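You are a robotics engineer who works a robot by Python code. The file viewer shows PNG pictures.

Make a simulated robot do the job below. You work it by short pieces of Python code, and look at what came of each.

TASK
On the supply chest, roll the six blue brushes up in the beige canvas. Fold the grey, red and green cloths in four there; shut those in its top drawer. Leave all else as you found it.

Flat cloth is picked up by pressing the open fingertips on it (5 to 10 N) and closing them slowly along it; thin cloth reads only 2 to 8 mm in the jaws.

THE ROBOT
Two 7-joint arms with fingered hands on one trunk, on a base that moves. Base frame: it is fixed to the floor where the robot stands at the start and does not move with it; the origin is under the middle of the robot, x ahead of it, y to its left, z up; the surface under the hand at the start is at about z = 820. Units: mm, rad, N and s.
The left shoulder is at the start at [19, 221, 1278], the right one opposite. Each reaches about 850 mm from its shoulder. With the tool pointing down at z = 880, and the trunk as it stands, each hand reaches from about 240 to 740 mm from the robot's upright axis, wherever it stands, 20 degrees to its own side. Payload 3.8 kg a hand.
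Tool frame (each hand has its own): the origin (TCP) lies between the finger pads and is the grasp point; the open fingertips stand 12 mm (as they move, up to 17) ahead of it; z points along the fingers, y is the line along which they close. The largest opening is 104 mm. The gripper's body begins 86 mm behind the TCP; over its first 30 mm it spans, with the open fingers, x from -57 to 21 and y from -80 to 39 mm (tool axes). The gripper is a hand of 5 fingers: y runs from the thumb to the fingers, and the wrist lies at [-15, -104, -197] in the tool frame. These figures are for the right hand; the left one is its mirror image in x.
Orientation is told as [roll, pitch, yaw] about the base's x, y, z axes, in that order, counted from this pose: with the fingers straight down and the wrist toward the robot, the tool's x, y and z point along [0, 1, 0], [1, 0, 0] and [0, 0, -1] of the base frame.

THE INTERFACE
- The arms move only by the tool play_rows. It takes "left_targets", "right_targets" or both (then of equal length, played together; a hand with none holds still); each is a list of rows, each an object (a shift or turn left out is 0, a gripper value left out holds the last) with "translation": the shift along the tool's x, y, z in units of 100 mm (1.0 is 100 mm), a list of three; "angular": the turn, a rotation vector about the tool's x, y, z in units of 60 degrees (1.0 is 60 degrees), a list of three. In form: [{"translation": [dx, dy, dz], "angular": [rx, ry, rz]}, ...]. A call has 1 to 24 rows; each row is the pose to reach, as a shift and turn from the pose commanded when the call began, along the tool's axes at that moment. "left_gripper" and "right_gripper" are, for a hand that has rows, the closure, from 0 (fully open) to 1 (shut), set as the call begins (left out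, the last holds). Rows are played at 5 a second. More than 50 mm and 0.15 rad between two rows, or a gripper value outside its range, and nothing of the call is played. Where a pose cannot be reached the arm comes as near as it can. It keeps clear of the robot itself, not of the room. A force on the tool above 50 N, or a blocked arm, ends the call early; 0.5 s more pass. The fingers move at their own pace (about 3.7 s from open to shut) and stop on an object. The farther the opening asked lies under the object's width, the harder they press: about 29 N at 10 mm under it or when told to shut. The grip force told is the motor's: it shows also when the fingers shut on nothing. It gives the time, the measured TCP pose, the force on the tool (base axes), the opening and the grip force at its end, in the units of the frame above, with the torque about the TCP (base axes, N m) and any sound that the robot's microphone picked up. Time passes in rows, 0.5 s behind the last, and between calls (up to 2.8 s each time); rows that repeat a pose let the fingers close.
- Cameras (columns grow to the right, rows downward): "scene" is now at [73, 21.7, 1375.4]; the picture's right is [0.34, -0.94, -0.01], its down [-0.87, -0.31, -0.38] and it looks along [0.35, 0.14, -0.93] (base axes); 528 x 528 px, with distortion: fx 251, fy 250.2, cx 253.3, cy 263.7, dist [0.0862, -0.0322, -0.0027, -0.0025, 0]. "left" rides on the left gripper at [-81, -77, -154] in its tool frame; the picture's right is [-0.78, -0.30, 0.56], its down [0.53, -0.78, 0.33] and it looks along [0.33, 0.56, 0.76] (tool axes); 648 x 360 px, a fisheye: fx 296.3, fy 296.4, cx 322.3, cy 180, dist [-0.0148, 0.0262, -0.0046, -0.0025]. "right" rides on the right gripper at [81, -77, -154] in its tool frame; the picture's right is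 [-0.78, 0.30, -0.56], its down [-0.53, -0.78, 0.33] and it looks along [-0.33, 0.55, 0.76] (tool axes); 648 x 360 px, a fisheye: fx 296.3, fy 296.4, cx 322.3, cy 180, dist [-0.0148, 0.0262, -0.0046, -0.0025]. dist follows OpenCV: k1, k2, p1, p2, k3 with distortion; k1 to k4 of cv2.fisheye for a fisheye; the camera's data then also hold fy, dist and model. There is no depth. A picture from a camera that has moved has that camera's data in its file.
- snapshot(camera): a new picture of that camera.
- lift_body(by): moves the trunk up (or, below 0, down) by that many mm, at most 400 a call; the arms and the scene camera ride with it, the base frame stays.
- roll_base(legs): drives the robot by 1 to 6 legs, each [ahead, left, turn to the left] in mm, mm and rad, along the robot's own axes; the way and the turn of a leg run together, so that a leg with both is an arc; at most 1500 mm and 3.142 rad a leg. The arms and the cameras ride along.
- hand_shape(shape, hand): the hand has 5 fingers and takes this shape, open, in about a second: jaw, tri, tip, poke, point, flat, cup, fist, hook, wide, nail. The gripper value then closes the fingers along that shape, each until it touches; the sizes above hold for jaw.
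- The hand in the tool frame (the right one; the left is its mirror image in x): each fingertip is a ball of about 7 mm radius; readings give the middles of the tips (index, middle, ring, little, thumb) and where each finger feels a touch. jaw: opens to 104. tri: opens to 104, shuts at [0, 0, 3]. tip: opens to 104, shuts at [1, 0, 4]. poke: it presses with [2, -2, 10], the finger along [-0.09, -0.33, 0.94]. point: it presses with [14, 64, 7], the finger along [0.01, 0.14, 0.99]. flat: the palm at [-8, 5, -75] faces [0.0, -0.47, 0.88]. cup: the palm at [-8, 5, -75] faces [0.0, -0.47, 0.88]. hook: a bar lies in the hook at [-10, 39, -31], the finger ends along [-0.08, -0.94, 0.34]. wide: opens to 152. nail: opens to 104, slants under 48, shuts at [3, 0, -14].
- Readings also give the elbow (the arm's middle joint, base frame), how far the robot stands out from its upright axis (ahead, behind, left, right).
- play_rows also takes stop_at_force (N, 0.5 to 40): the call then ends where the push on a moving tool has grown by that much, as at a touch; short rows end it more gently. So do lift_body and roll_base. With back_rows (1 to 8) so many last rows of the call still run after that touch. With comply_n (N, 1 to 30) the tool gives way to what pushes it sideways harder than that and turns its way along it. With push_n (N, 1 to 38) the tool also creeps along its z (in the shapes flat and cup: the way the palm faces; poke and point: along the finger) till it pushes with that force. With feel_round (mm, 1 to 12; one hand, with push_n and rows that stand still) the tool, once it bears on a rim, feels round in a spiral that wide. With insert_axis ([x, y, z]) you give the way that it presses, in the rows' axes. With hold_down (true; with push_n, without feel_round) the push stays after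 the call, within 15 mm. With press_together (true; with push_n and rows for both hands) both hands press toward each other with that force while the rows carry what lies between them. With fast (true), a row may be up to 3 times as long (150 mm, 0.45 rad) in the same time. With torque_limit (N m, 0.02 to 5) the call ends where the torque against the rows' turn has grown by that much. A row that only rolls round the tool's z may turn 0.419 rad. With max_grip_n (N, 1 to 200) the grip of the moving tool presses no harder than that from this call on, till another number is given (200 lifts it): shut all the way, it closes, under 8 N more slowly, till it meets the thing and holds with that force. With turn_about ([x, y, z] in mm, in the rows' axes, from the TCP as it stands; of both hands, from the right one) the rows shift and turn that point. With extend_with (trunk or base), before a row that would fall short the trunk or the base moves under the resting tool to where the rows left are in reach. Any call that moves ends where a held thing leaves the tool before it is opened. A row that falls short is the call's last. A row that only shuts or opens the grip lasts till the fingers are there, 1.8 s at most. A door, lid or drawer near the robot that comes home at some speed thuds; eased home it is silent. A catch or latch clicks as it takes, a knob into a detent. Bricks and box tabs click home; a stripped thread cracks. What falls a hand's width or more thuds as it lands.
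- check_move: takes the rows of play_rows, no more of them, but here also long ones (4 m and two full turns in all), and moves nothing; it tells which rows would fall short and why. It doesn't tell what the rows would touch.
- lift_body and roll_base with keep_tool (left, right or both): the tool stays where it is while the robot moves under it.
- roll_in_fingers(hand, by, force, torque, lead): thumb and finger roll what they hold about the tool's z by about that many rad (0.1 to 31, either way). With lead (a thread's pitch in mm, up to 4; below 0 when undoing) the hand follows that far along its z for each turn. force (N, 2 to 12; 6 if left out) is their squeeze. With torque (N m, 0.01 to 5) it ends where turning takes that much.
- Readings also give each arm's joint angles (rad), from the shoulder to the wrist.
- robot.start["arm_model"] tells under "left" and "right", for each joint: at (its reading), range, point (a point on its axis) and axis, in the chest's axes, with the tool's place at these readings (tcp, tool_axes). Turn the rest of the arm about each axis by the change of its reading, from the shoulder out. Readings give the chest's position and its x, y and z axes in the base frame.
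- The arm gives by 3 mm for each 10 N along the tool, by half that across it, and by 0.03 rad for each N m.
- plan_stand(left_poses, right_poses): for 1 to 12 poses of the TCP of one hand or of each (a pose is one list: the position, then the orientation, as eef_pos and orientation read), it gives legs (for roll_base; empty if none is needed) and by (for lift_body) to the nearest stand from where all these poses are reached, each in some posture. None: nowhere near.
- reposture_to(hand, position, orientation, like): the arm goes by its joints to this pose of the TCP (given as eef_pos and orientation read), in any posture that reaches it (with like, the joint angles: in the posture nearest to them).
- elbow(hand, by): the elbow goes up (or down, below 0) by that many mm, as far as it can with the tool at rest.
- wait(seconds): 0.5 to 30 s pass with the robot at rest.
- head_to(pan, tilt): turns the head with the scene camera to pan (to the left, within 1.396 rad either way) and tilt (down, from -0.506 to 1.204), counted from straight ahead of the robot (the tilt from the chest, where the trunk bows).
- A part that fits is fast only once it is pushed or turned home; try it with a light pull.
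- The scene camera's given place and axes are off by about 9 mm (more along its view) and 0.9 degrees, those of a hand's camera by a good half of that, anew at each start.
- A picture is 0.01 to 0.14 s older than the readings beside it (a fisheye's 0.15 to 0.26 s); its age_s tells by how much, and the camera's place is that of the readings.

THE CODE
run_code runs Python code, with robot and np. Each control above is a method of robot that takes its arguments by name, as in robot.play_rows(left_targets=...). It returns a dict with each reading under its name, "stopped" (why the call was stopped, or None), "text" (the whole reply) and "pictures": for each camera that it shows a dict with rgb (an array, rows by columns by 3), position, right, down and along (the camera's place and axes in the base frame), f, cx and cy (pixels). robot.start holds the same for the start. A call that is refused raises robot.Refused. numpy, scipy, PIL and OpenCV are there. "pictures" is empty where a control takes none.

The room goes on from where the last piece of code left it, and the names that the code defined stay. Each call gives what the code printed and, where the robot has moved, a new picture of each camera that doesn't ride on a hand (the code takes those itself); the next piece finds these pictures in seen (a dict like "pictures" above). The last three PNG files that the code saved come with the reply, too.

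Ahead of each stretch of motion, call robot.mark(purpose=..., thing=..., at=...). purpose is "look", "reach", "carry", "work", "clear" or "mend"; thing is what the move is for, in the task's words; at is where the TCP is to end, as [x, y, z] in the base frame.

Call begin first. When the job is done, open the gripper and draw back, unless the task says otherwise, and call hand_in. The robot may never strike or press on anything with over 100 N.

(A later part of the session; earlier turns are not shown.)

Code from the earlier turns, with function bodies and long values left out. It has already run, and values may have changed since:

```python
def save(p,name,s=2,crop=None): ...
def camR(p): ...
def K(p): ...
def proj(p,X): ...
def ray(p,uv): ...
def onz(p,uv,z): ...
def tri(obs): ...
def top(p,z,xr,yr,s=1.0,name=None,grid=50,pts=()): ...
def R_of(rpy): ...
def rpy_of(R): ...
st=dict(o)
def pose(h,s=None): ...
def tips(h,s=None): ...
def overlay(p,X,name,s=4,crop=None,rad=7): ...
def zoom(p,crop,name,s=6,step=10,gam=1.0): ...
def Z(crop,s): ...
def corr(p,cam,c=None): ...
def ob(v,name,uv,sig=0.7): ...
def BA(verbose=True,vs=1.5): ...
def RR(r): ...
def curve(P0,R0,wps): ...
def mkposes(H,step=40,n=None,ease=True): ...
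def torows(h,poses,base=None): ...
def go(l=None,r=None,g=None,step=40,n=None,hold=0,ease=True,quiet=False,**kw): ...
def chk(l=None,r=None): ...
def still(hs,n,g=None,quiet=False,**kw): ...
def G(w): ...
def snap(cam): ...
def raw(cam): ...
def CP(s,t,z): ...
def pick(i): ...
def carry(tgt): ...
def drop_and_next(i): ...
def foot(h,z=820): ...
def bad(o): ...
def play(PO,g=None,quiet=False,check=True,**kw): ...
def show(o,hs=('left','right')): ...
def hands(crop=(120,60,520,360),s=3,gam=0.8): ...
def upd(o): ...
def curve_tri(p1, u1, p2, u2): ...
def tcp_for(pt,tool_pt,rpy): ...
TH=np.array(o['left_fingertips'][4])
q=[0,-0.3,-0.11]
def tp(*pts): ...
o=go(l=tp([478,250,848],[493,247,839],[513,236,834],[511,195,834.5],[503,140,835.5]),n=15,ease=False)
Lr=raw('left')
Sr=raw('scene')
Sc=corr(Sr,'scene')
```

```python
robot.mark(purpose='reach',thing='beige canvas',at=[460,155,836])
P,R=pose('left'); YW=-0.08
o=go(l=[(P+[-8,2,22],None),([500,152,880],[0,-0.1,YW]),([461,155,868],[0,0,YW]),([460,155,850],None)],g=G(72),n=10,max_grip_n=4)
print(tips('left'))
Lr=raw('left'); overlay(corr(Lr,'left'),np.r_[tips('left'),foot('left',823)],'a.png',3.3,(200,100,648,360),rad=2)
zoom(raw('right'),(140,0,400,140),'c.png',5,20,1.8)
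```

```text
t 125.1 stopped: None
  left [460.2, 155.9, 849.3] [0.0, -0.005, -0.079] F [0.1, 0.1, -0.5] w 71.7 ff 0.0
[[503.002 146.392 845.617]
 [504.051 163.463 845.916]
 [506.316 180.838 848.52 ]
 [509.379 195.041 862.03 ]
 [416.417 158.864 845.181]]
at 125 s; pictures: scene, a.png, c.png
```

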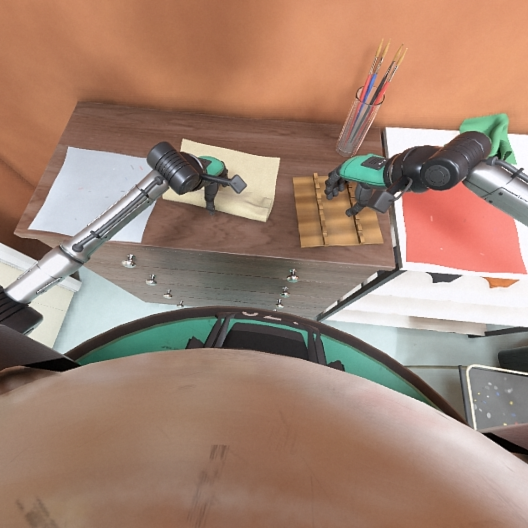

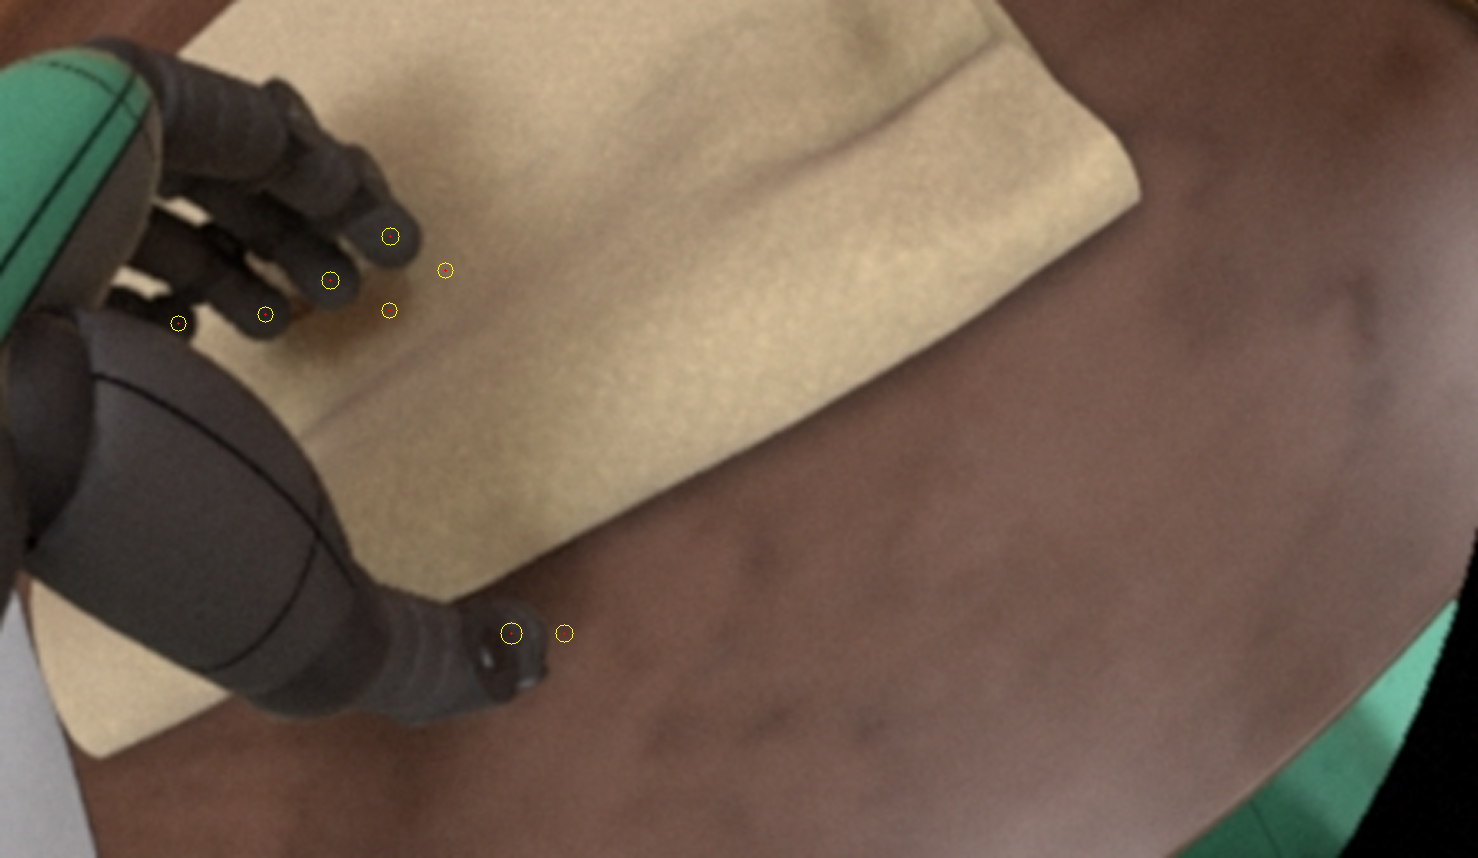

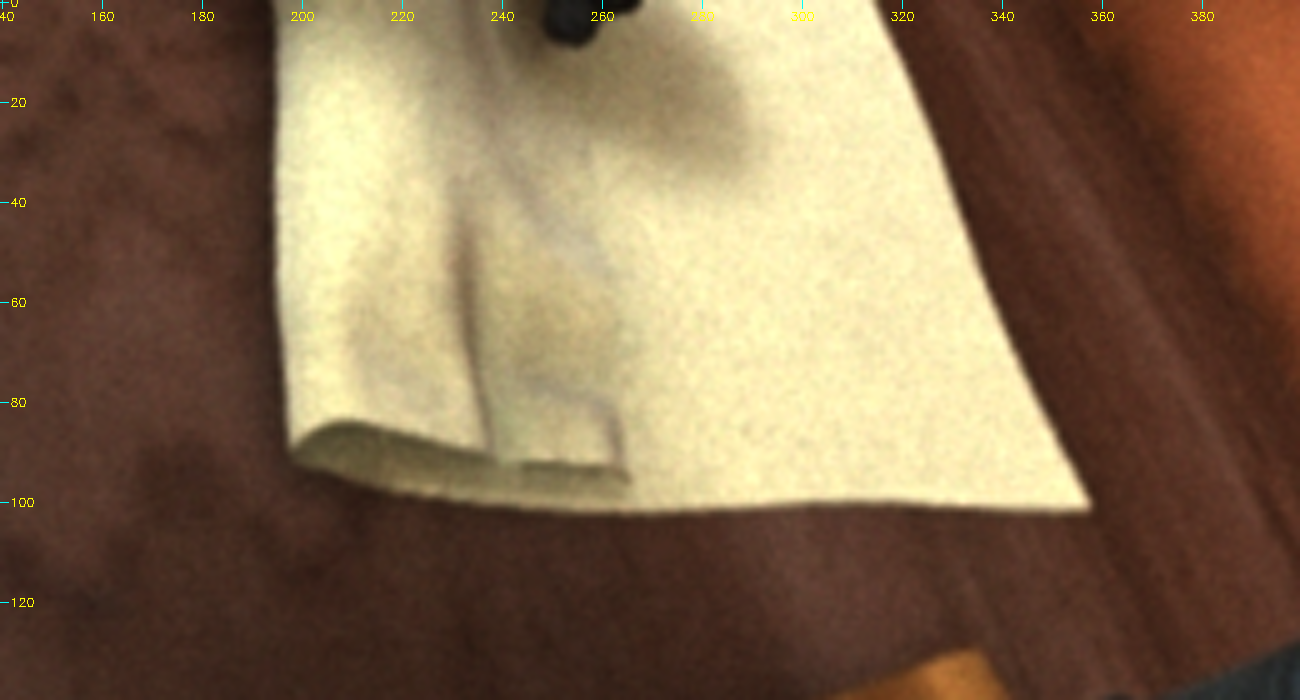

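```python
robot.mark(purpose='work',thing='beige canvas',at=[450,156,836])
o=go(l=[([461,155,836],[0,0,YW])],n=3,ease=False,quiet=True)
o=go(l=[([451,156,836],[0,0.03,YW])],n=9,ease=False,g=G(30),max_grip_n=4)
print(tips('left'),o['left_torque'])
def look():
    zoom(raw('left'),(200,60,648,360),'a.png',3.2,20,1.4)
    zoom(raw('right'),(140,0,400,140),'c.png',5,20,1.8)
    top(snap('scene'),835,(380,700),(-30,340),3.4,'b.png',grid=25)
look()
```

```text
t 128.0 stopped: None
  left [451.9, 156.3, 838.2] [0.002, 0.025, -0.08] F [1.1, -0.4, 2.7] w 37.9 ff 4.3
  * left_touch [[-6.3, 20.0, 7.2], [10.5, 19.5, 6.7], [28.1, 18.4, 6.0], None, [0.0, -25.1, 7.2]]
[[476.716 148.099 833.551]
 [477.828 165.565 834.094]
 [474.689 182.064 836.238]
 [476.97  196.401 849.343]
 [421.043 159.082 835.374]] [0.0, -0.09, 0.0]
at 128 s; pictures: scene, a.png, c.png, b.png
```

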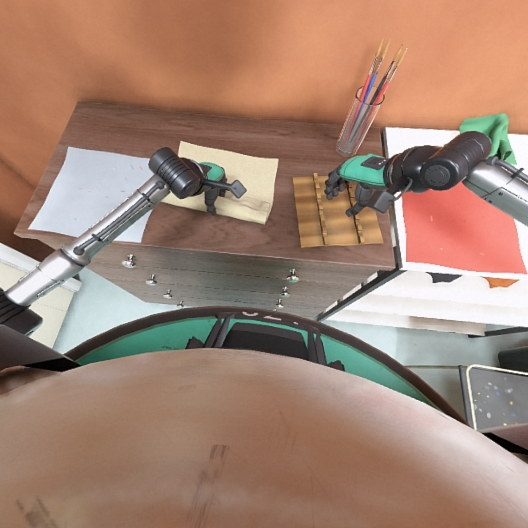

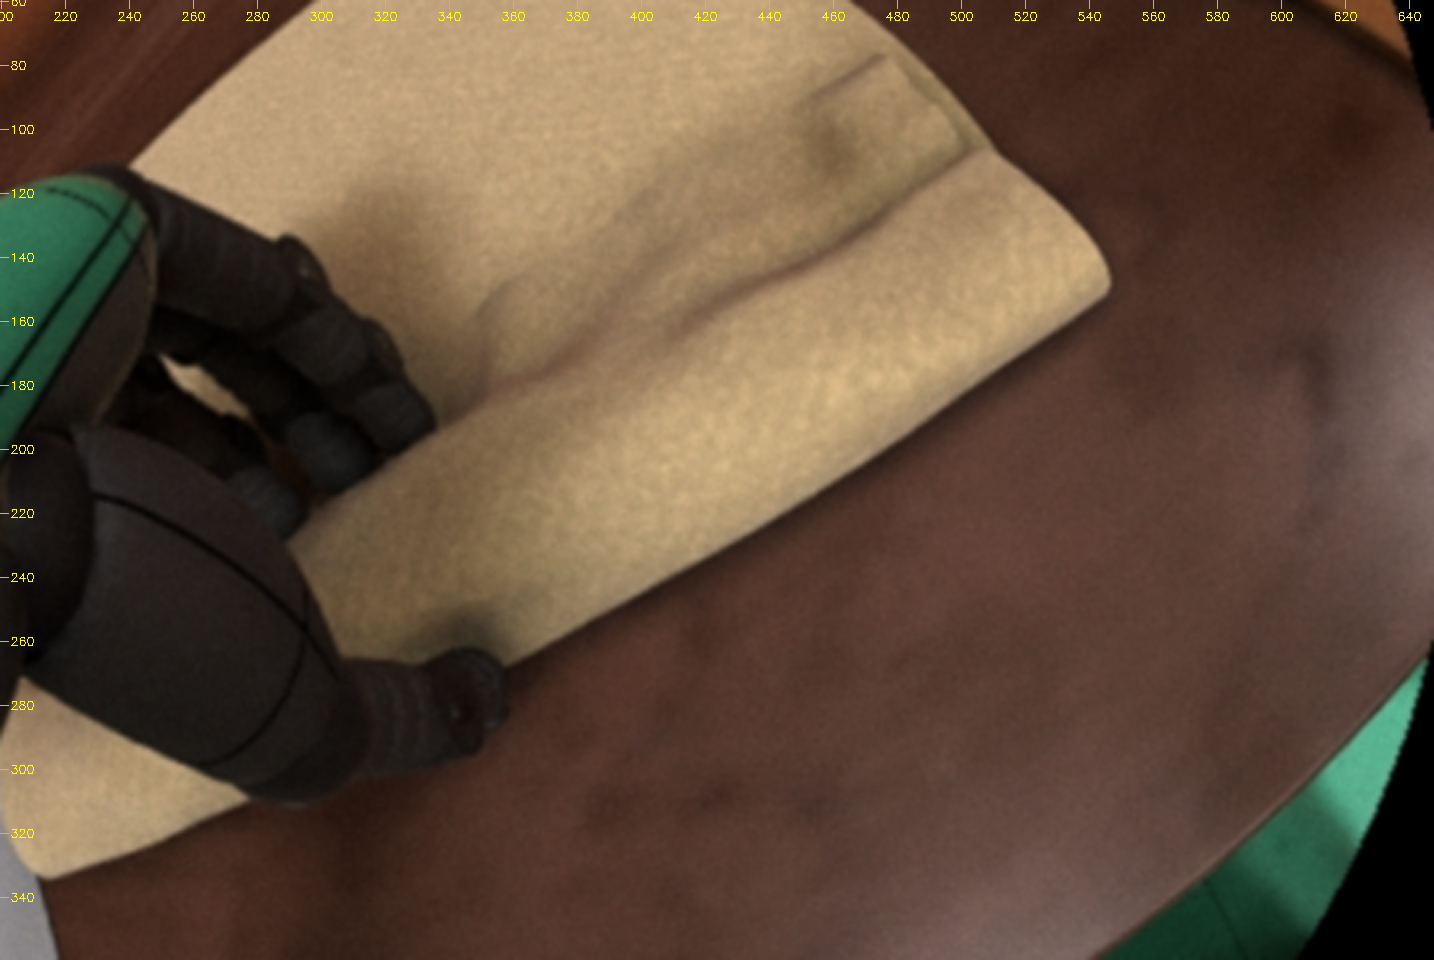

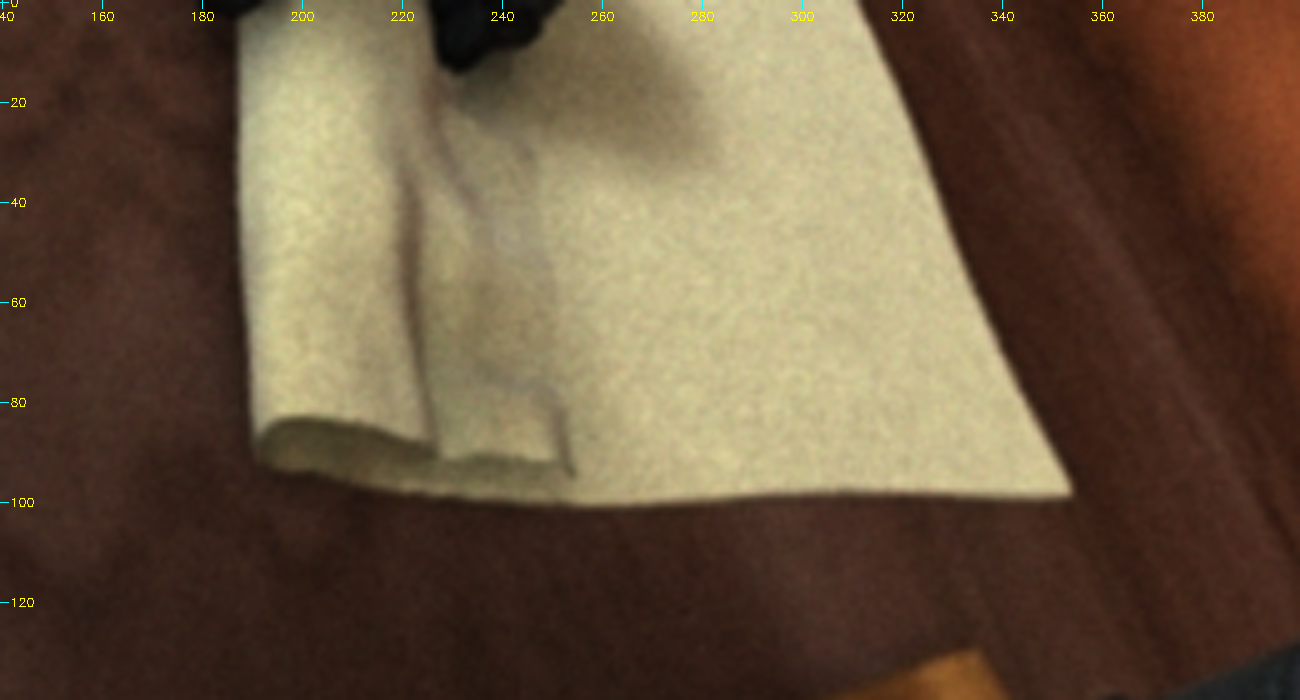

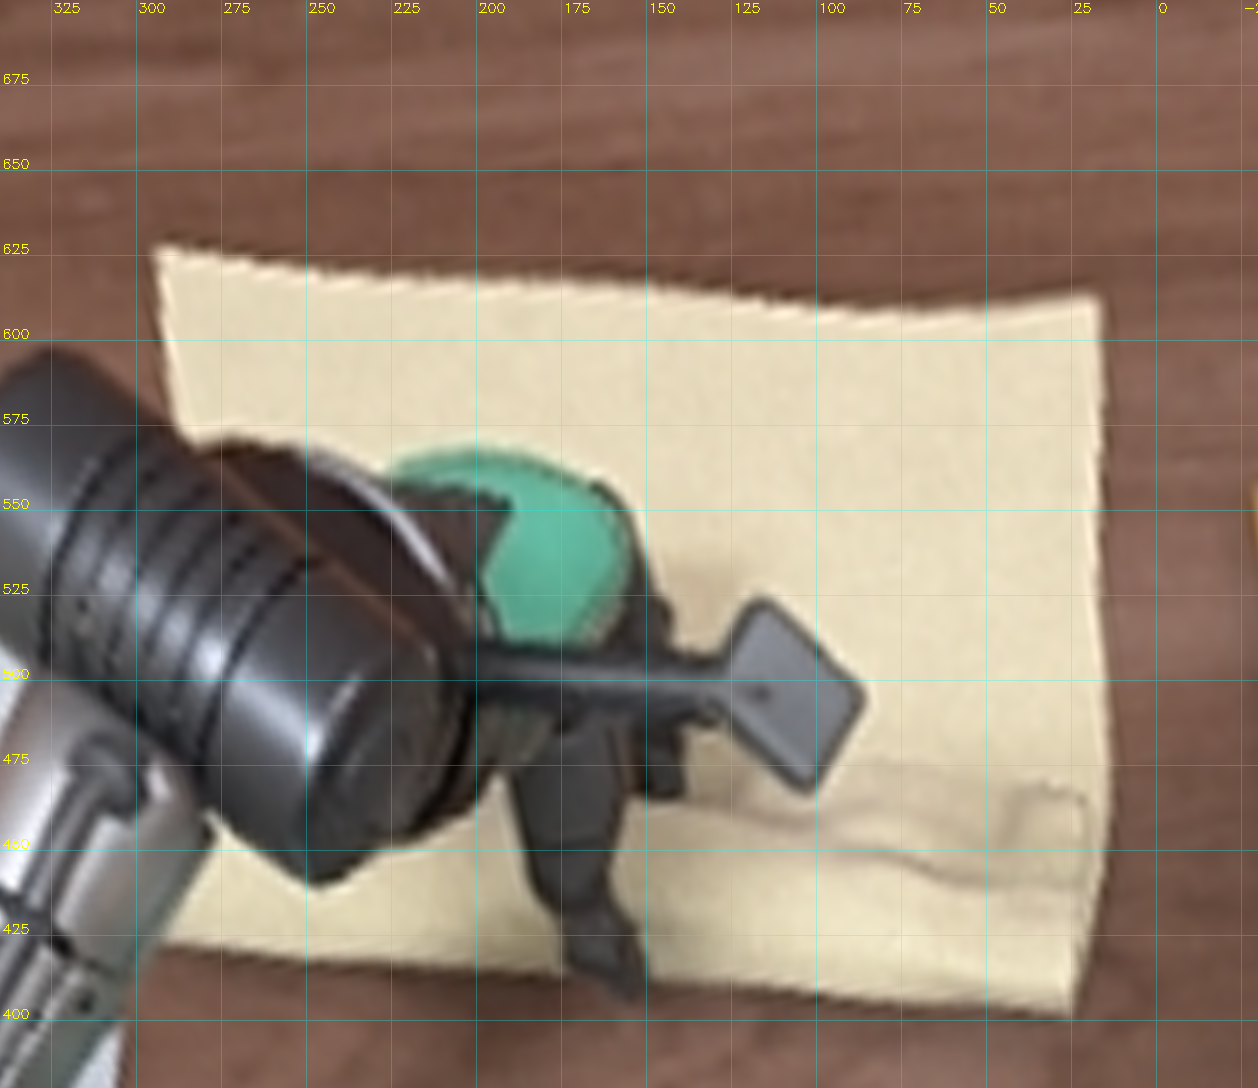

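```python
FT=np.array([2,25.5,4.]); P,R=pose('left'); piv=P+R@FT
robot.mark(purpose='work',thing='beige canvas',at=tcp_for(piv,FT,[0,0.42,YW]).tolist())
o=go(l=[(tcp_for(piv+[0,0,dz],FT,[0,th,YW]),[0,th,YW]) for th,dz in ((0.15,-1.5),(0.28,-2.5),(0.42,-2.5))],n=7,ease=False)
print(tips('left'),o['left_torque']); look()
```

```text
t 129.9 stopped: None
  left [454.7, 155.7, 843.0] [0.005, 0.424, -0.078] F [0.2, 0.2, -0.3] w 26.3 ff 1.2
[[468.003 148.963 832.467]
 [470.655 163.9   832.101]
 [472.04  182.531 836.075]
 [476.102 196.9   847.67 ]
 [433.191 157.196 849.439]] [-0.03, -0.02, 0.02]
at 131 s; pictures: scene, a.png, c.png, b.png
```

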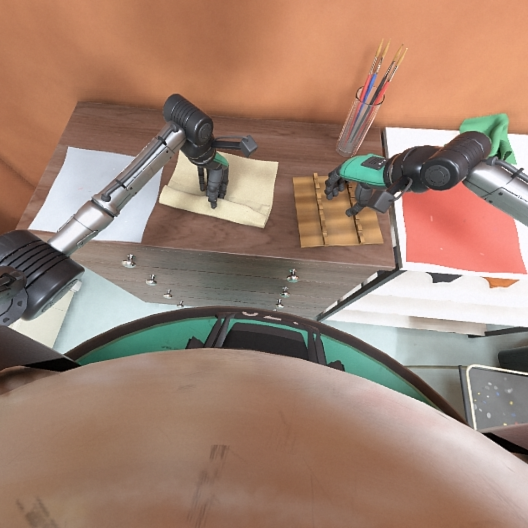

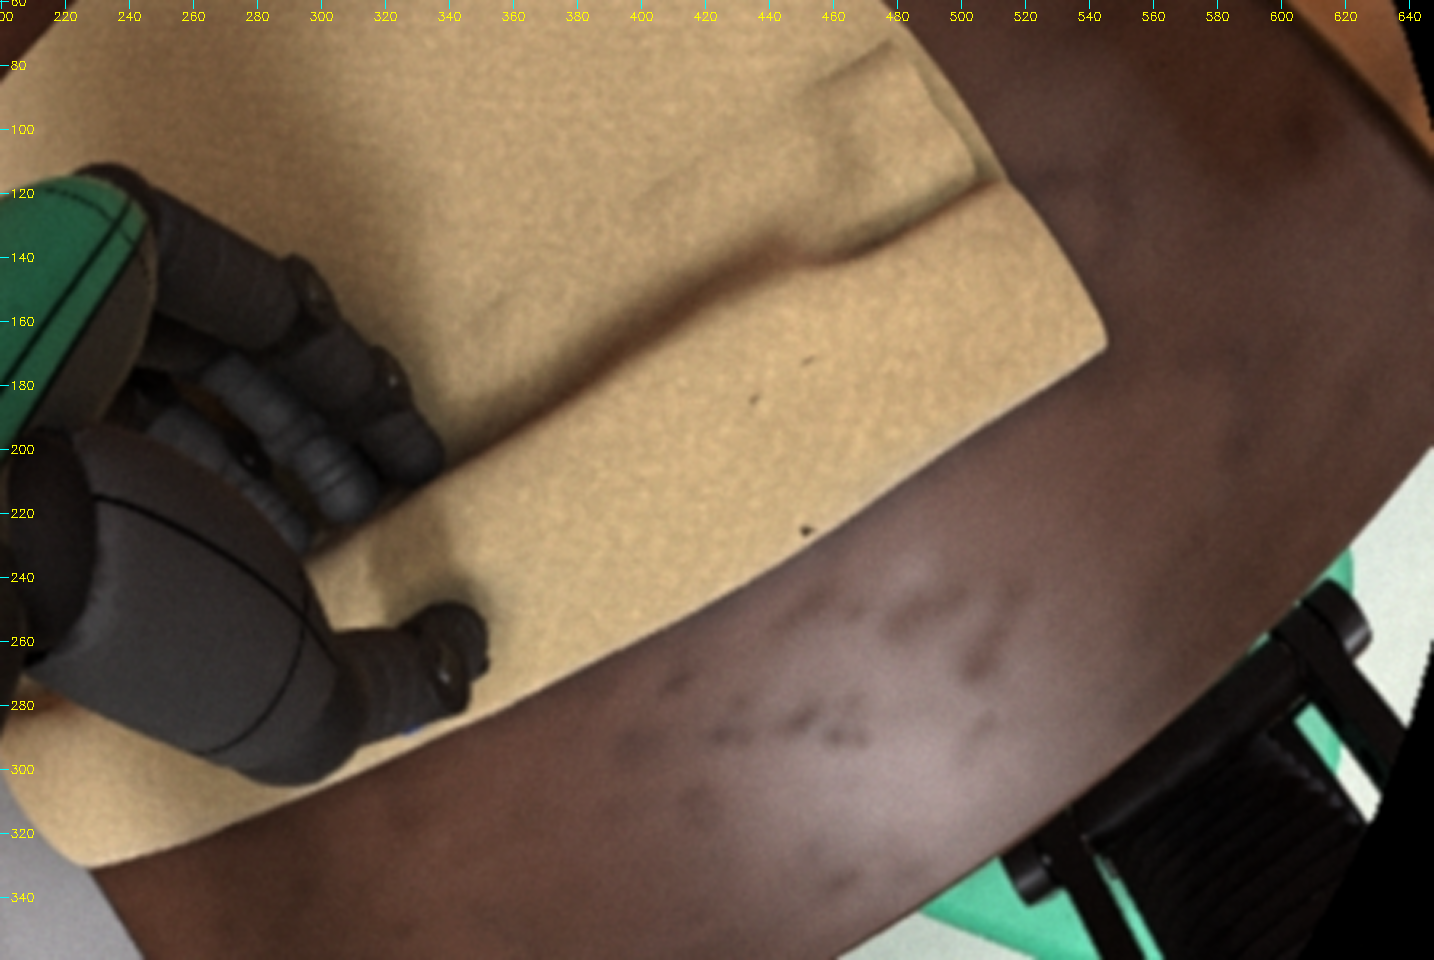

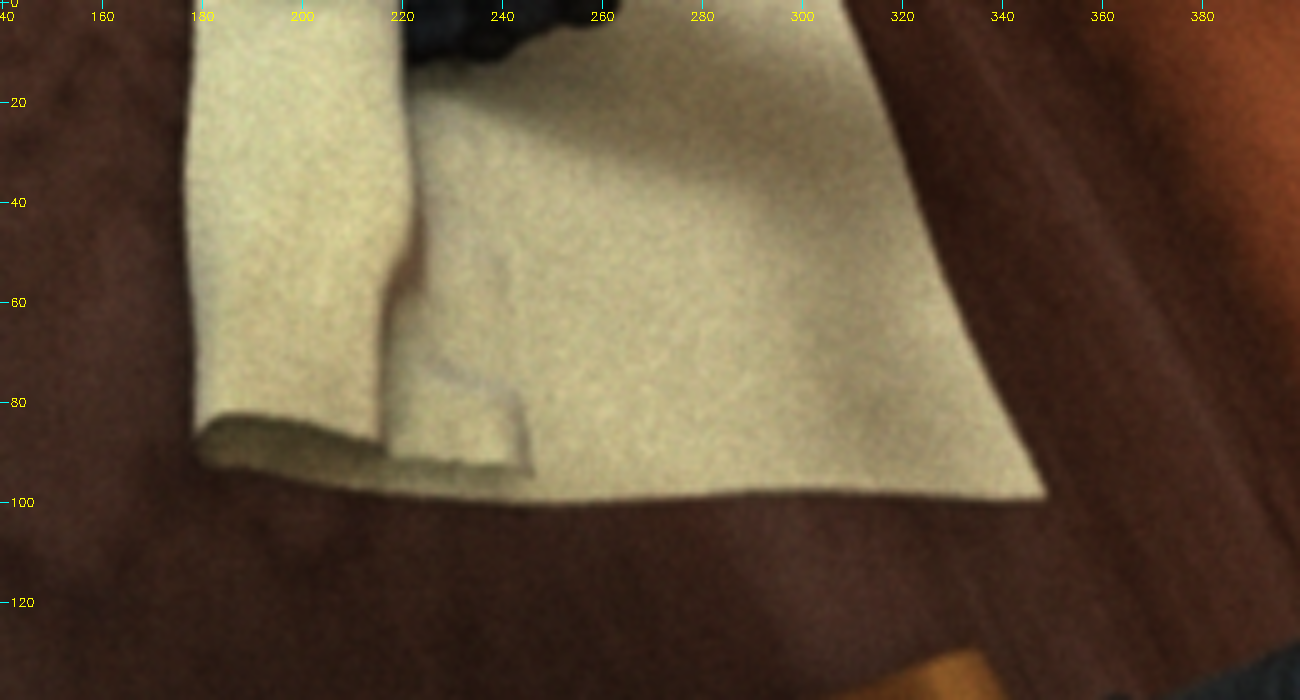

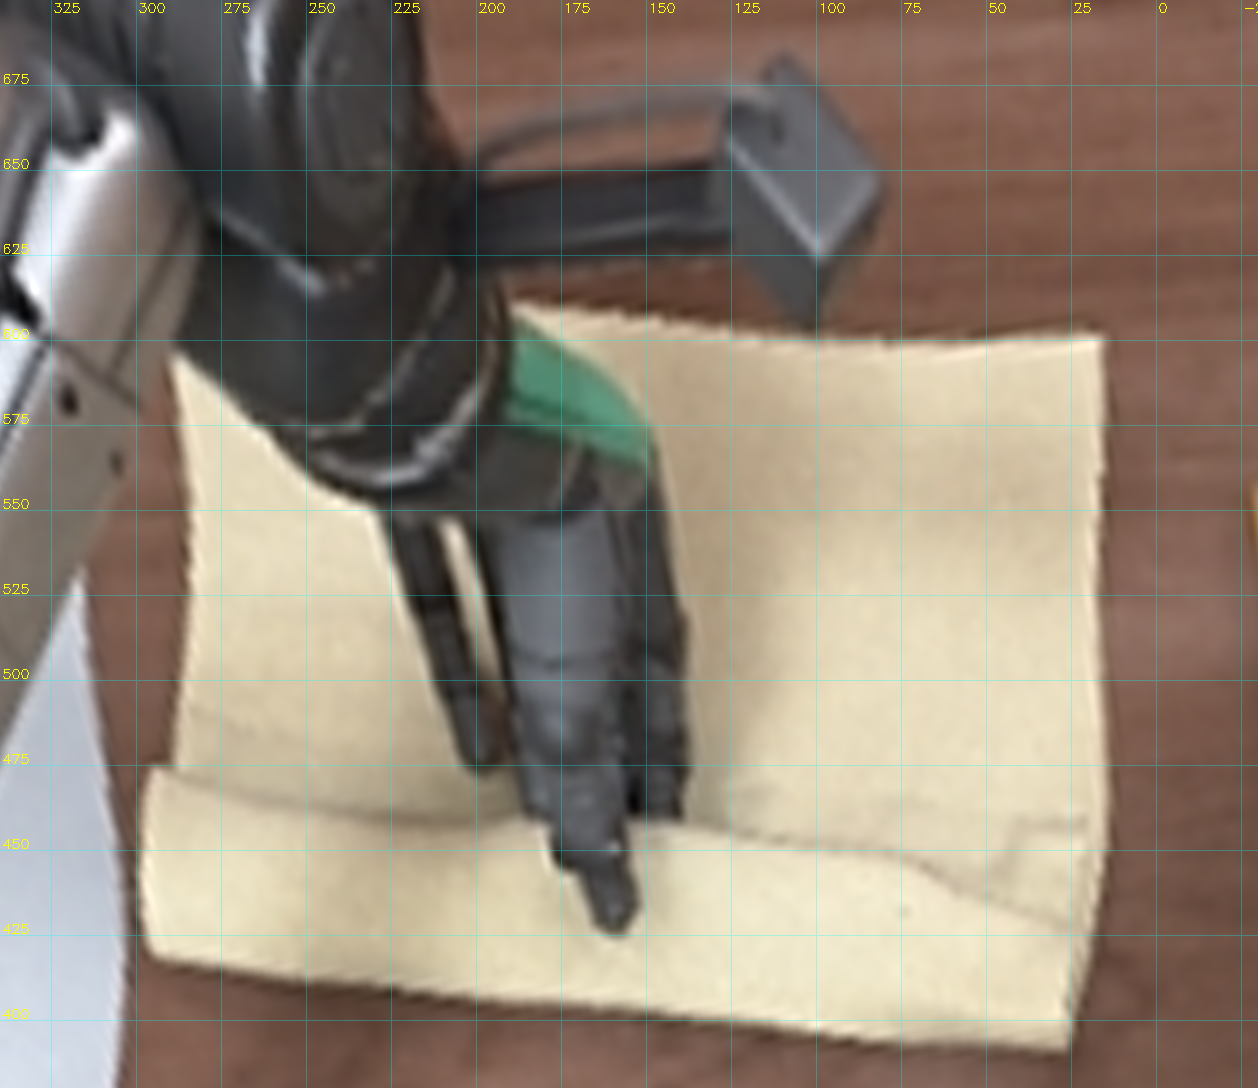

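```python
TH=np.array(st['left_fingertips'][4]); t0=tips('left')[4]; u=np.array([np.cos(YW),np.sin(YW),0])
robot.mark(purpose='work',thing='beige canvas',at=tcp_for(t0+32*u,TH,[0,0.1,YW]).tolist())
o=go(l=[(tcp_for(t0+d_*u+[0,0,dz],TH,[0,th,YW]),[0,th,YW]) for d_,dz,th in ((8,-0.5,0.38),(20,-1,0.22),(32,-1,0.1))],n=9,ease=False)
print(tips('left'),o['left_torque']); look()
```

```text
t 131.4 stopped: stopped in row 3 (left hand): the held thing left the tool; the commanded pose is now the measured one
  left [467.4, 154.5, 844.9] [0.001, 0.342, -0.082] F [-0.3, 0.1, -0.2] w 31.2 ff 0.2
[[486.696 146.997 834.751]
 [487.523 164.289 833.387]
 [491.083 180.648 837.502]
 [496.54  194.736 848.942]
 [445.083 155.835 850.097]] [-0.01, -0.05, 0.02]
at 132 s; pictures: scene, a.png, c.png, b.png
```

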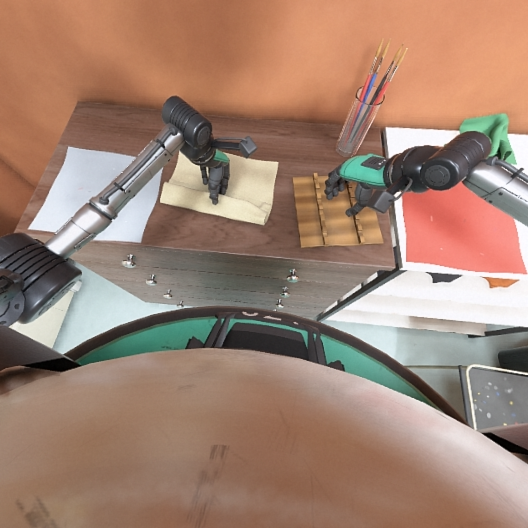

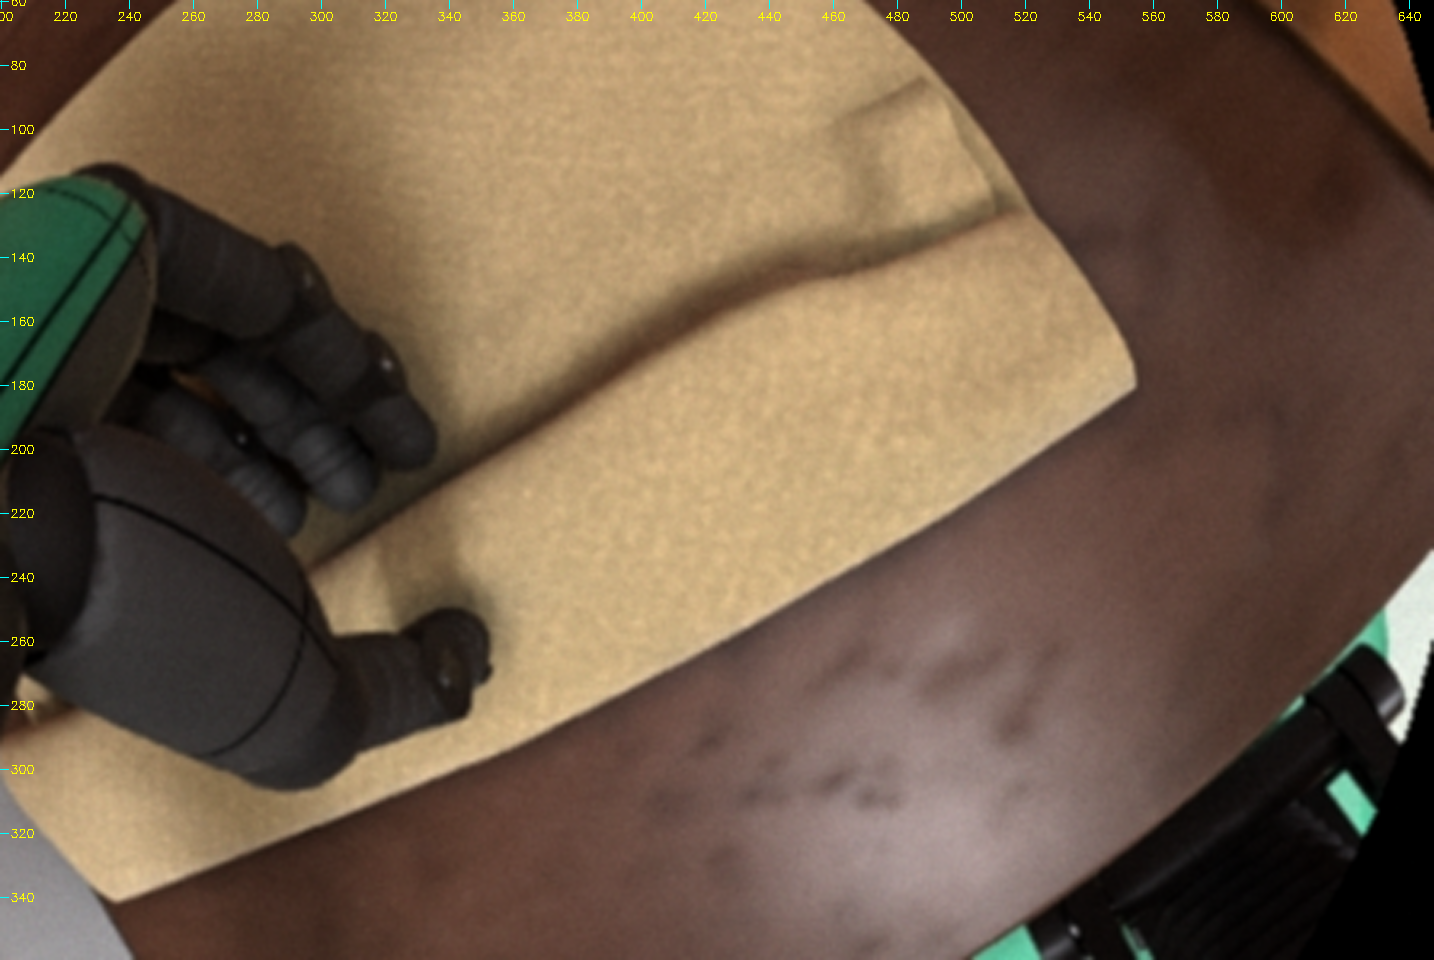

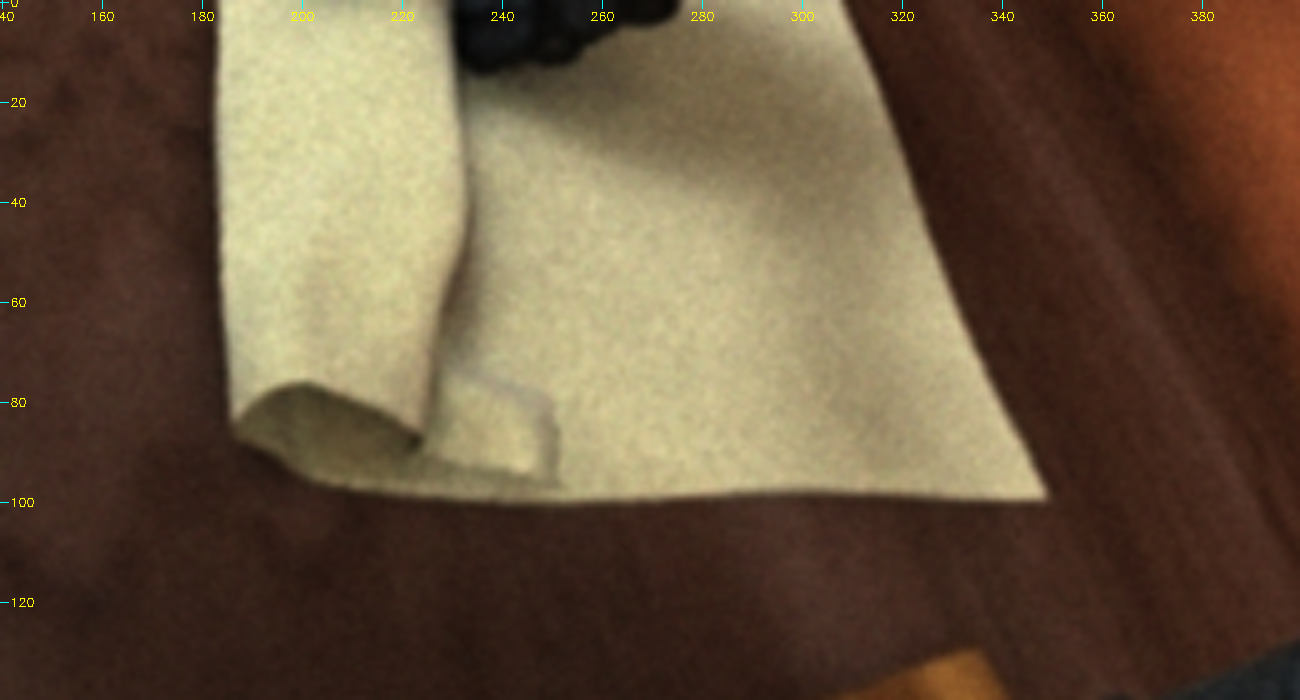

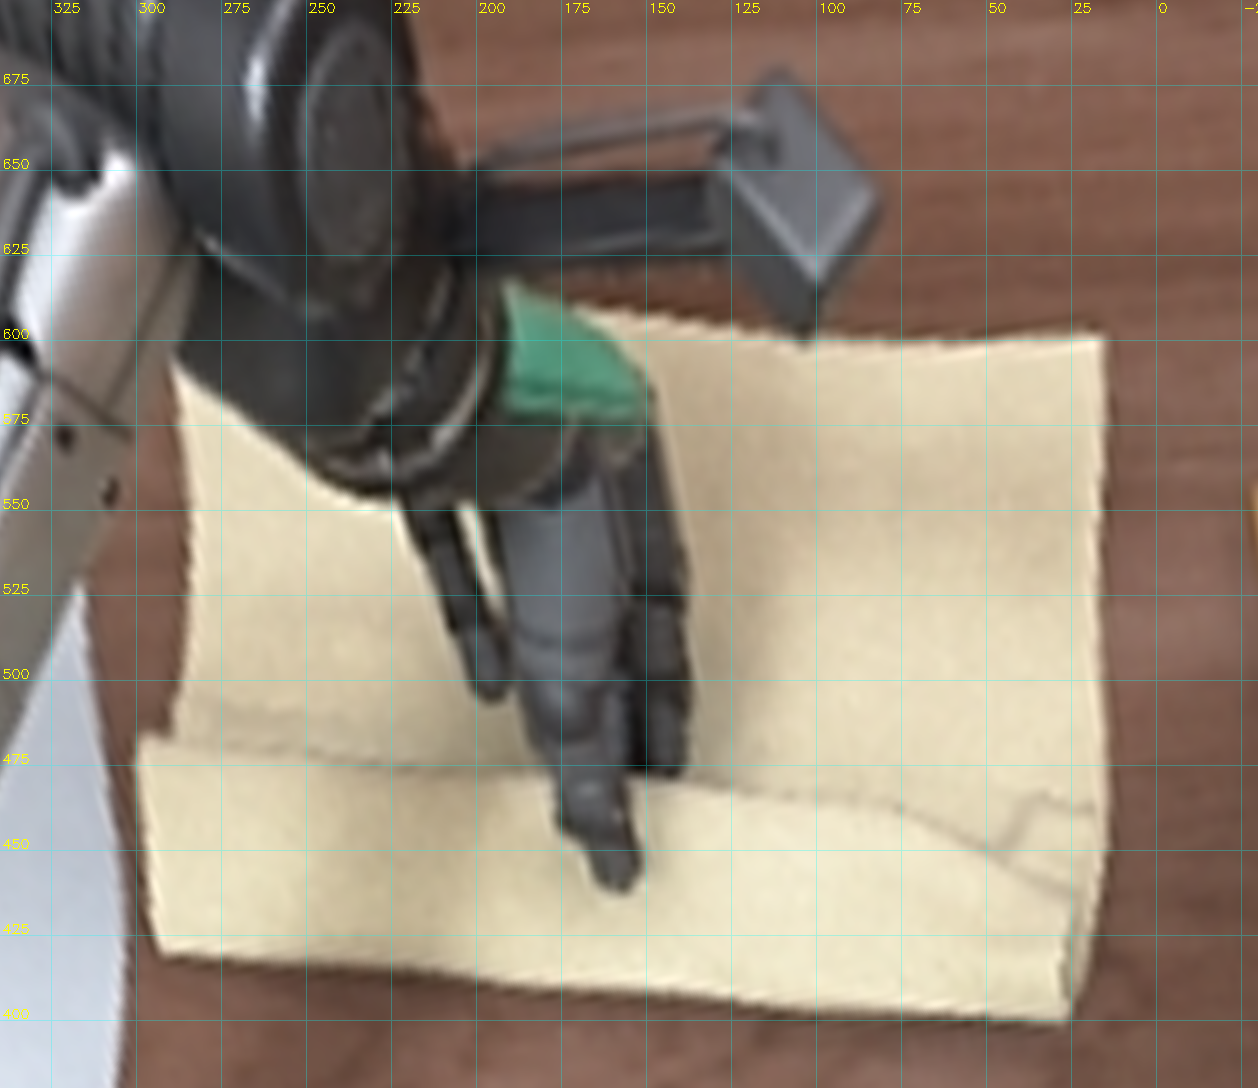

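```python
TH=np.array(st['left_fingertips'][4]); t0=tips('left')[4]
o=go(l=[(tcp_for(t0+d_*u+[0,0,dz],TH,[0,th,YW]),[0,th,YW]) for d_,dz,th in ((8,-1.5,0.2),(22,-2.5,0.0))],n=6,ease=False)
print(tips('left'),o['left_torque']); look()
```

```text
t 133.8 stopped: None
  left [489.6, 153.0, 850.3] [0.0, 0.0, -0.077] F [-0.2, 0.2, -0.4] w 32.1 ff 0.1
[[511.181 145.417 847.4  ]
 [512.412 162.674 845.9  ]
 [514.387 179.171 850.5  ]
 [517.074 193.206 862.8  ]
 [466.829 154.255 847.7  ]] [-0.04, -0.06, 0.0]
at 134 s; pictures: scene, a.png, c.png, b.png
```

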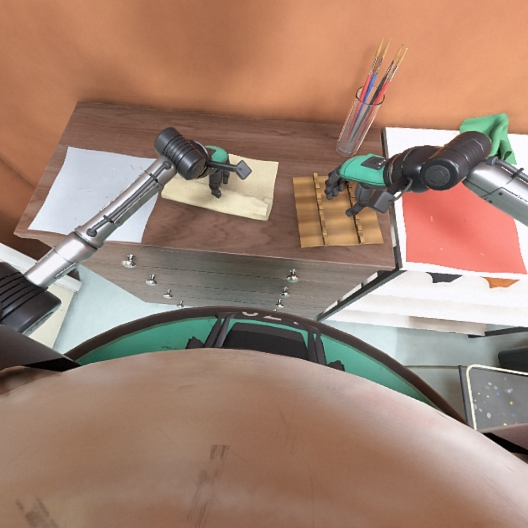

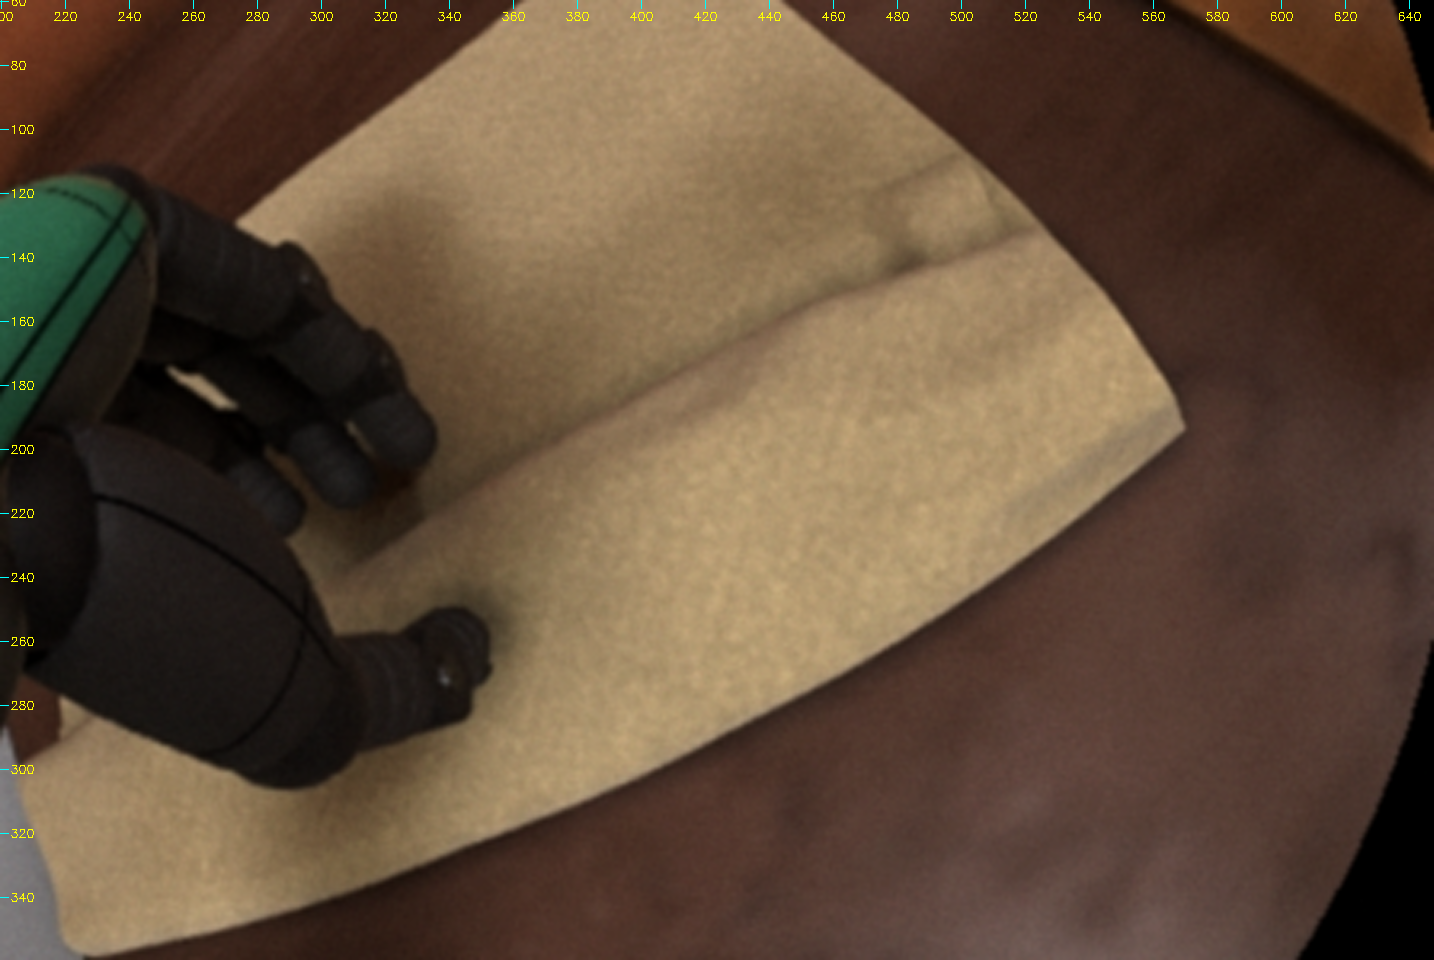

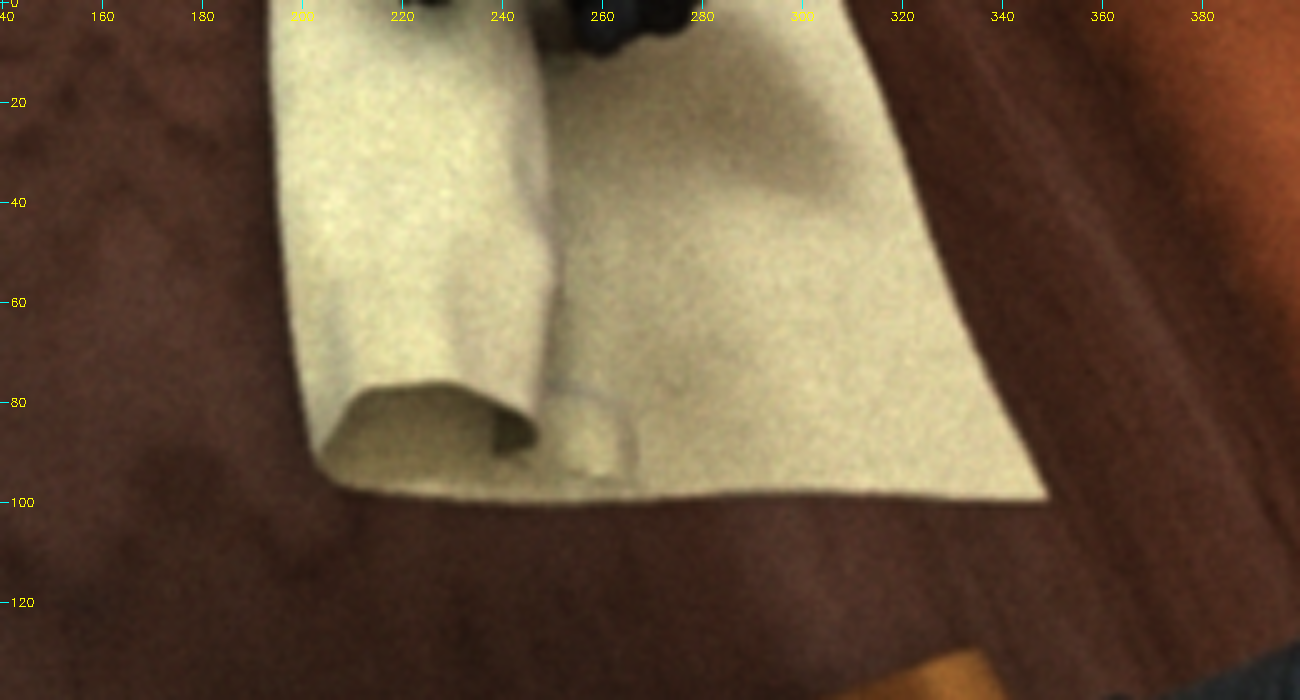

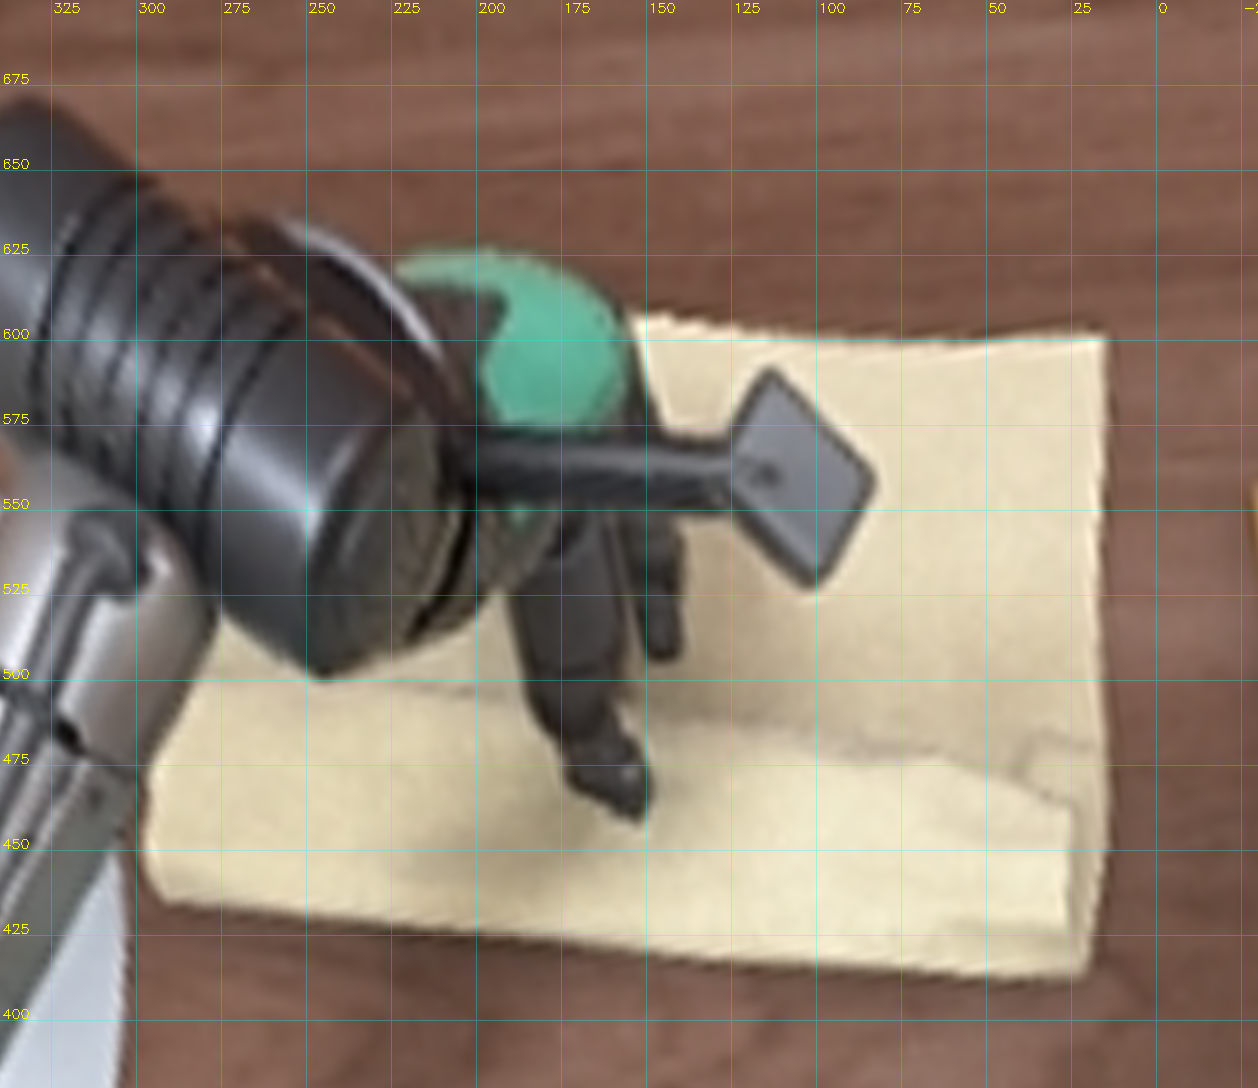

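```python
robot.mark(purpose='reach',thing='beige canvas',at=[400,142,870])
P,R=pose('left')
o=go(l=[(P+[-3,0,18],None),([440,146,885],[0,-0.2,YW]),([405,146,875],[0,-0.35,YW])],n=7)
o=upd(robot.hand_shape(shape='flat',hand='left')); print(o['left_fingertips']); print(tips('left')); print(st['left_joint angles'],st['left_elbow'])
zoom(raw('left'),(0,0,648,360),'a.png',2.3,40,1.0)
zoom(raw('right'),(0,0,648,360),'c.png',2.3,40,1.0)
top(snap('scene'),835,(380,700),(-30,340),3.4,'b.png',grid=25)
```

```text
t 135.8 stopped: None
  left [405.0, 146.3, 875.4] [0.004, -0.353, -0.084] F [0.4, -0.1, -0.4] w 32.1 ff 0.1
[[-12.0, 93.7, -22.8], [11.1, 98.7, -12.9], [33.8, 96.1, -21.1], [54.2, 73.8, -33.1], [-45.6, 53.1, -46.1]]
[[484.267 127.526 928.682]
 [494.247 149.907 921.192]
 [490.876 172.938 928.083]
 [467.577 195.323 931.76 ]
 [435.513  97.819 936.475]]
[-0.227, 0.607, -0.48, 2.183, -0.309, -0.862, 0.855] [-19.0, 377.2, 1032.0]
at 137 s; pictures: scene, a.png, c.png, b.png
```

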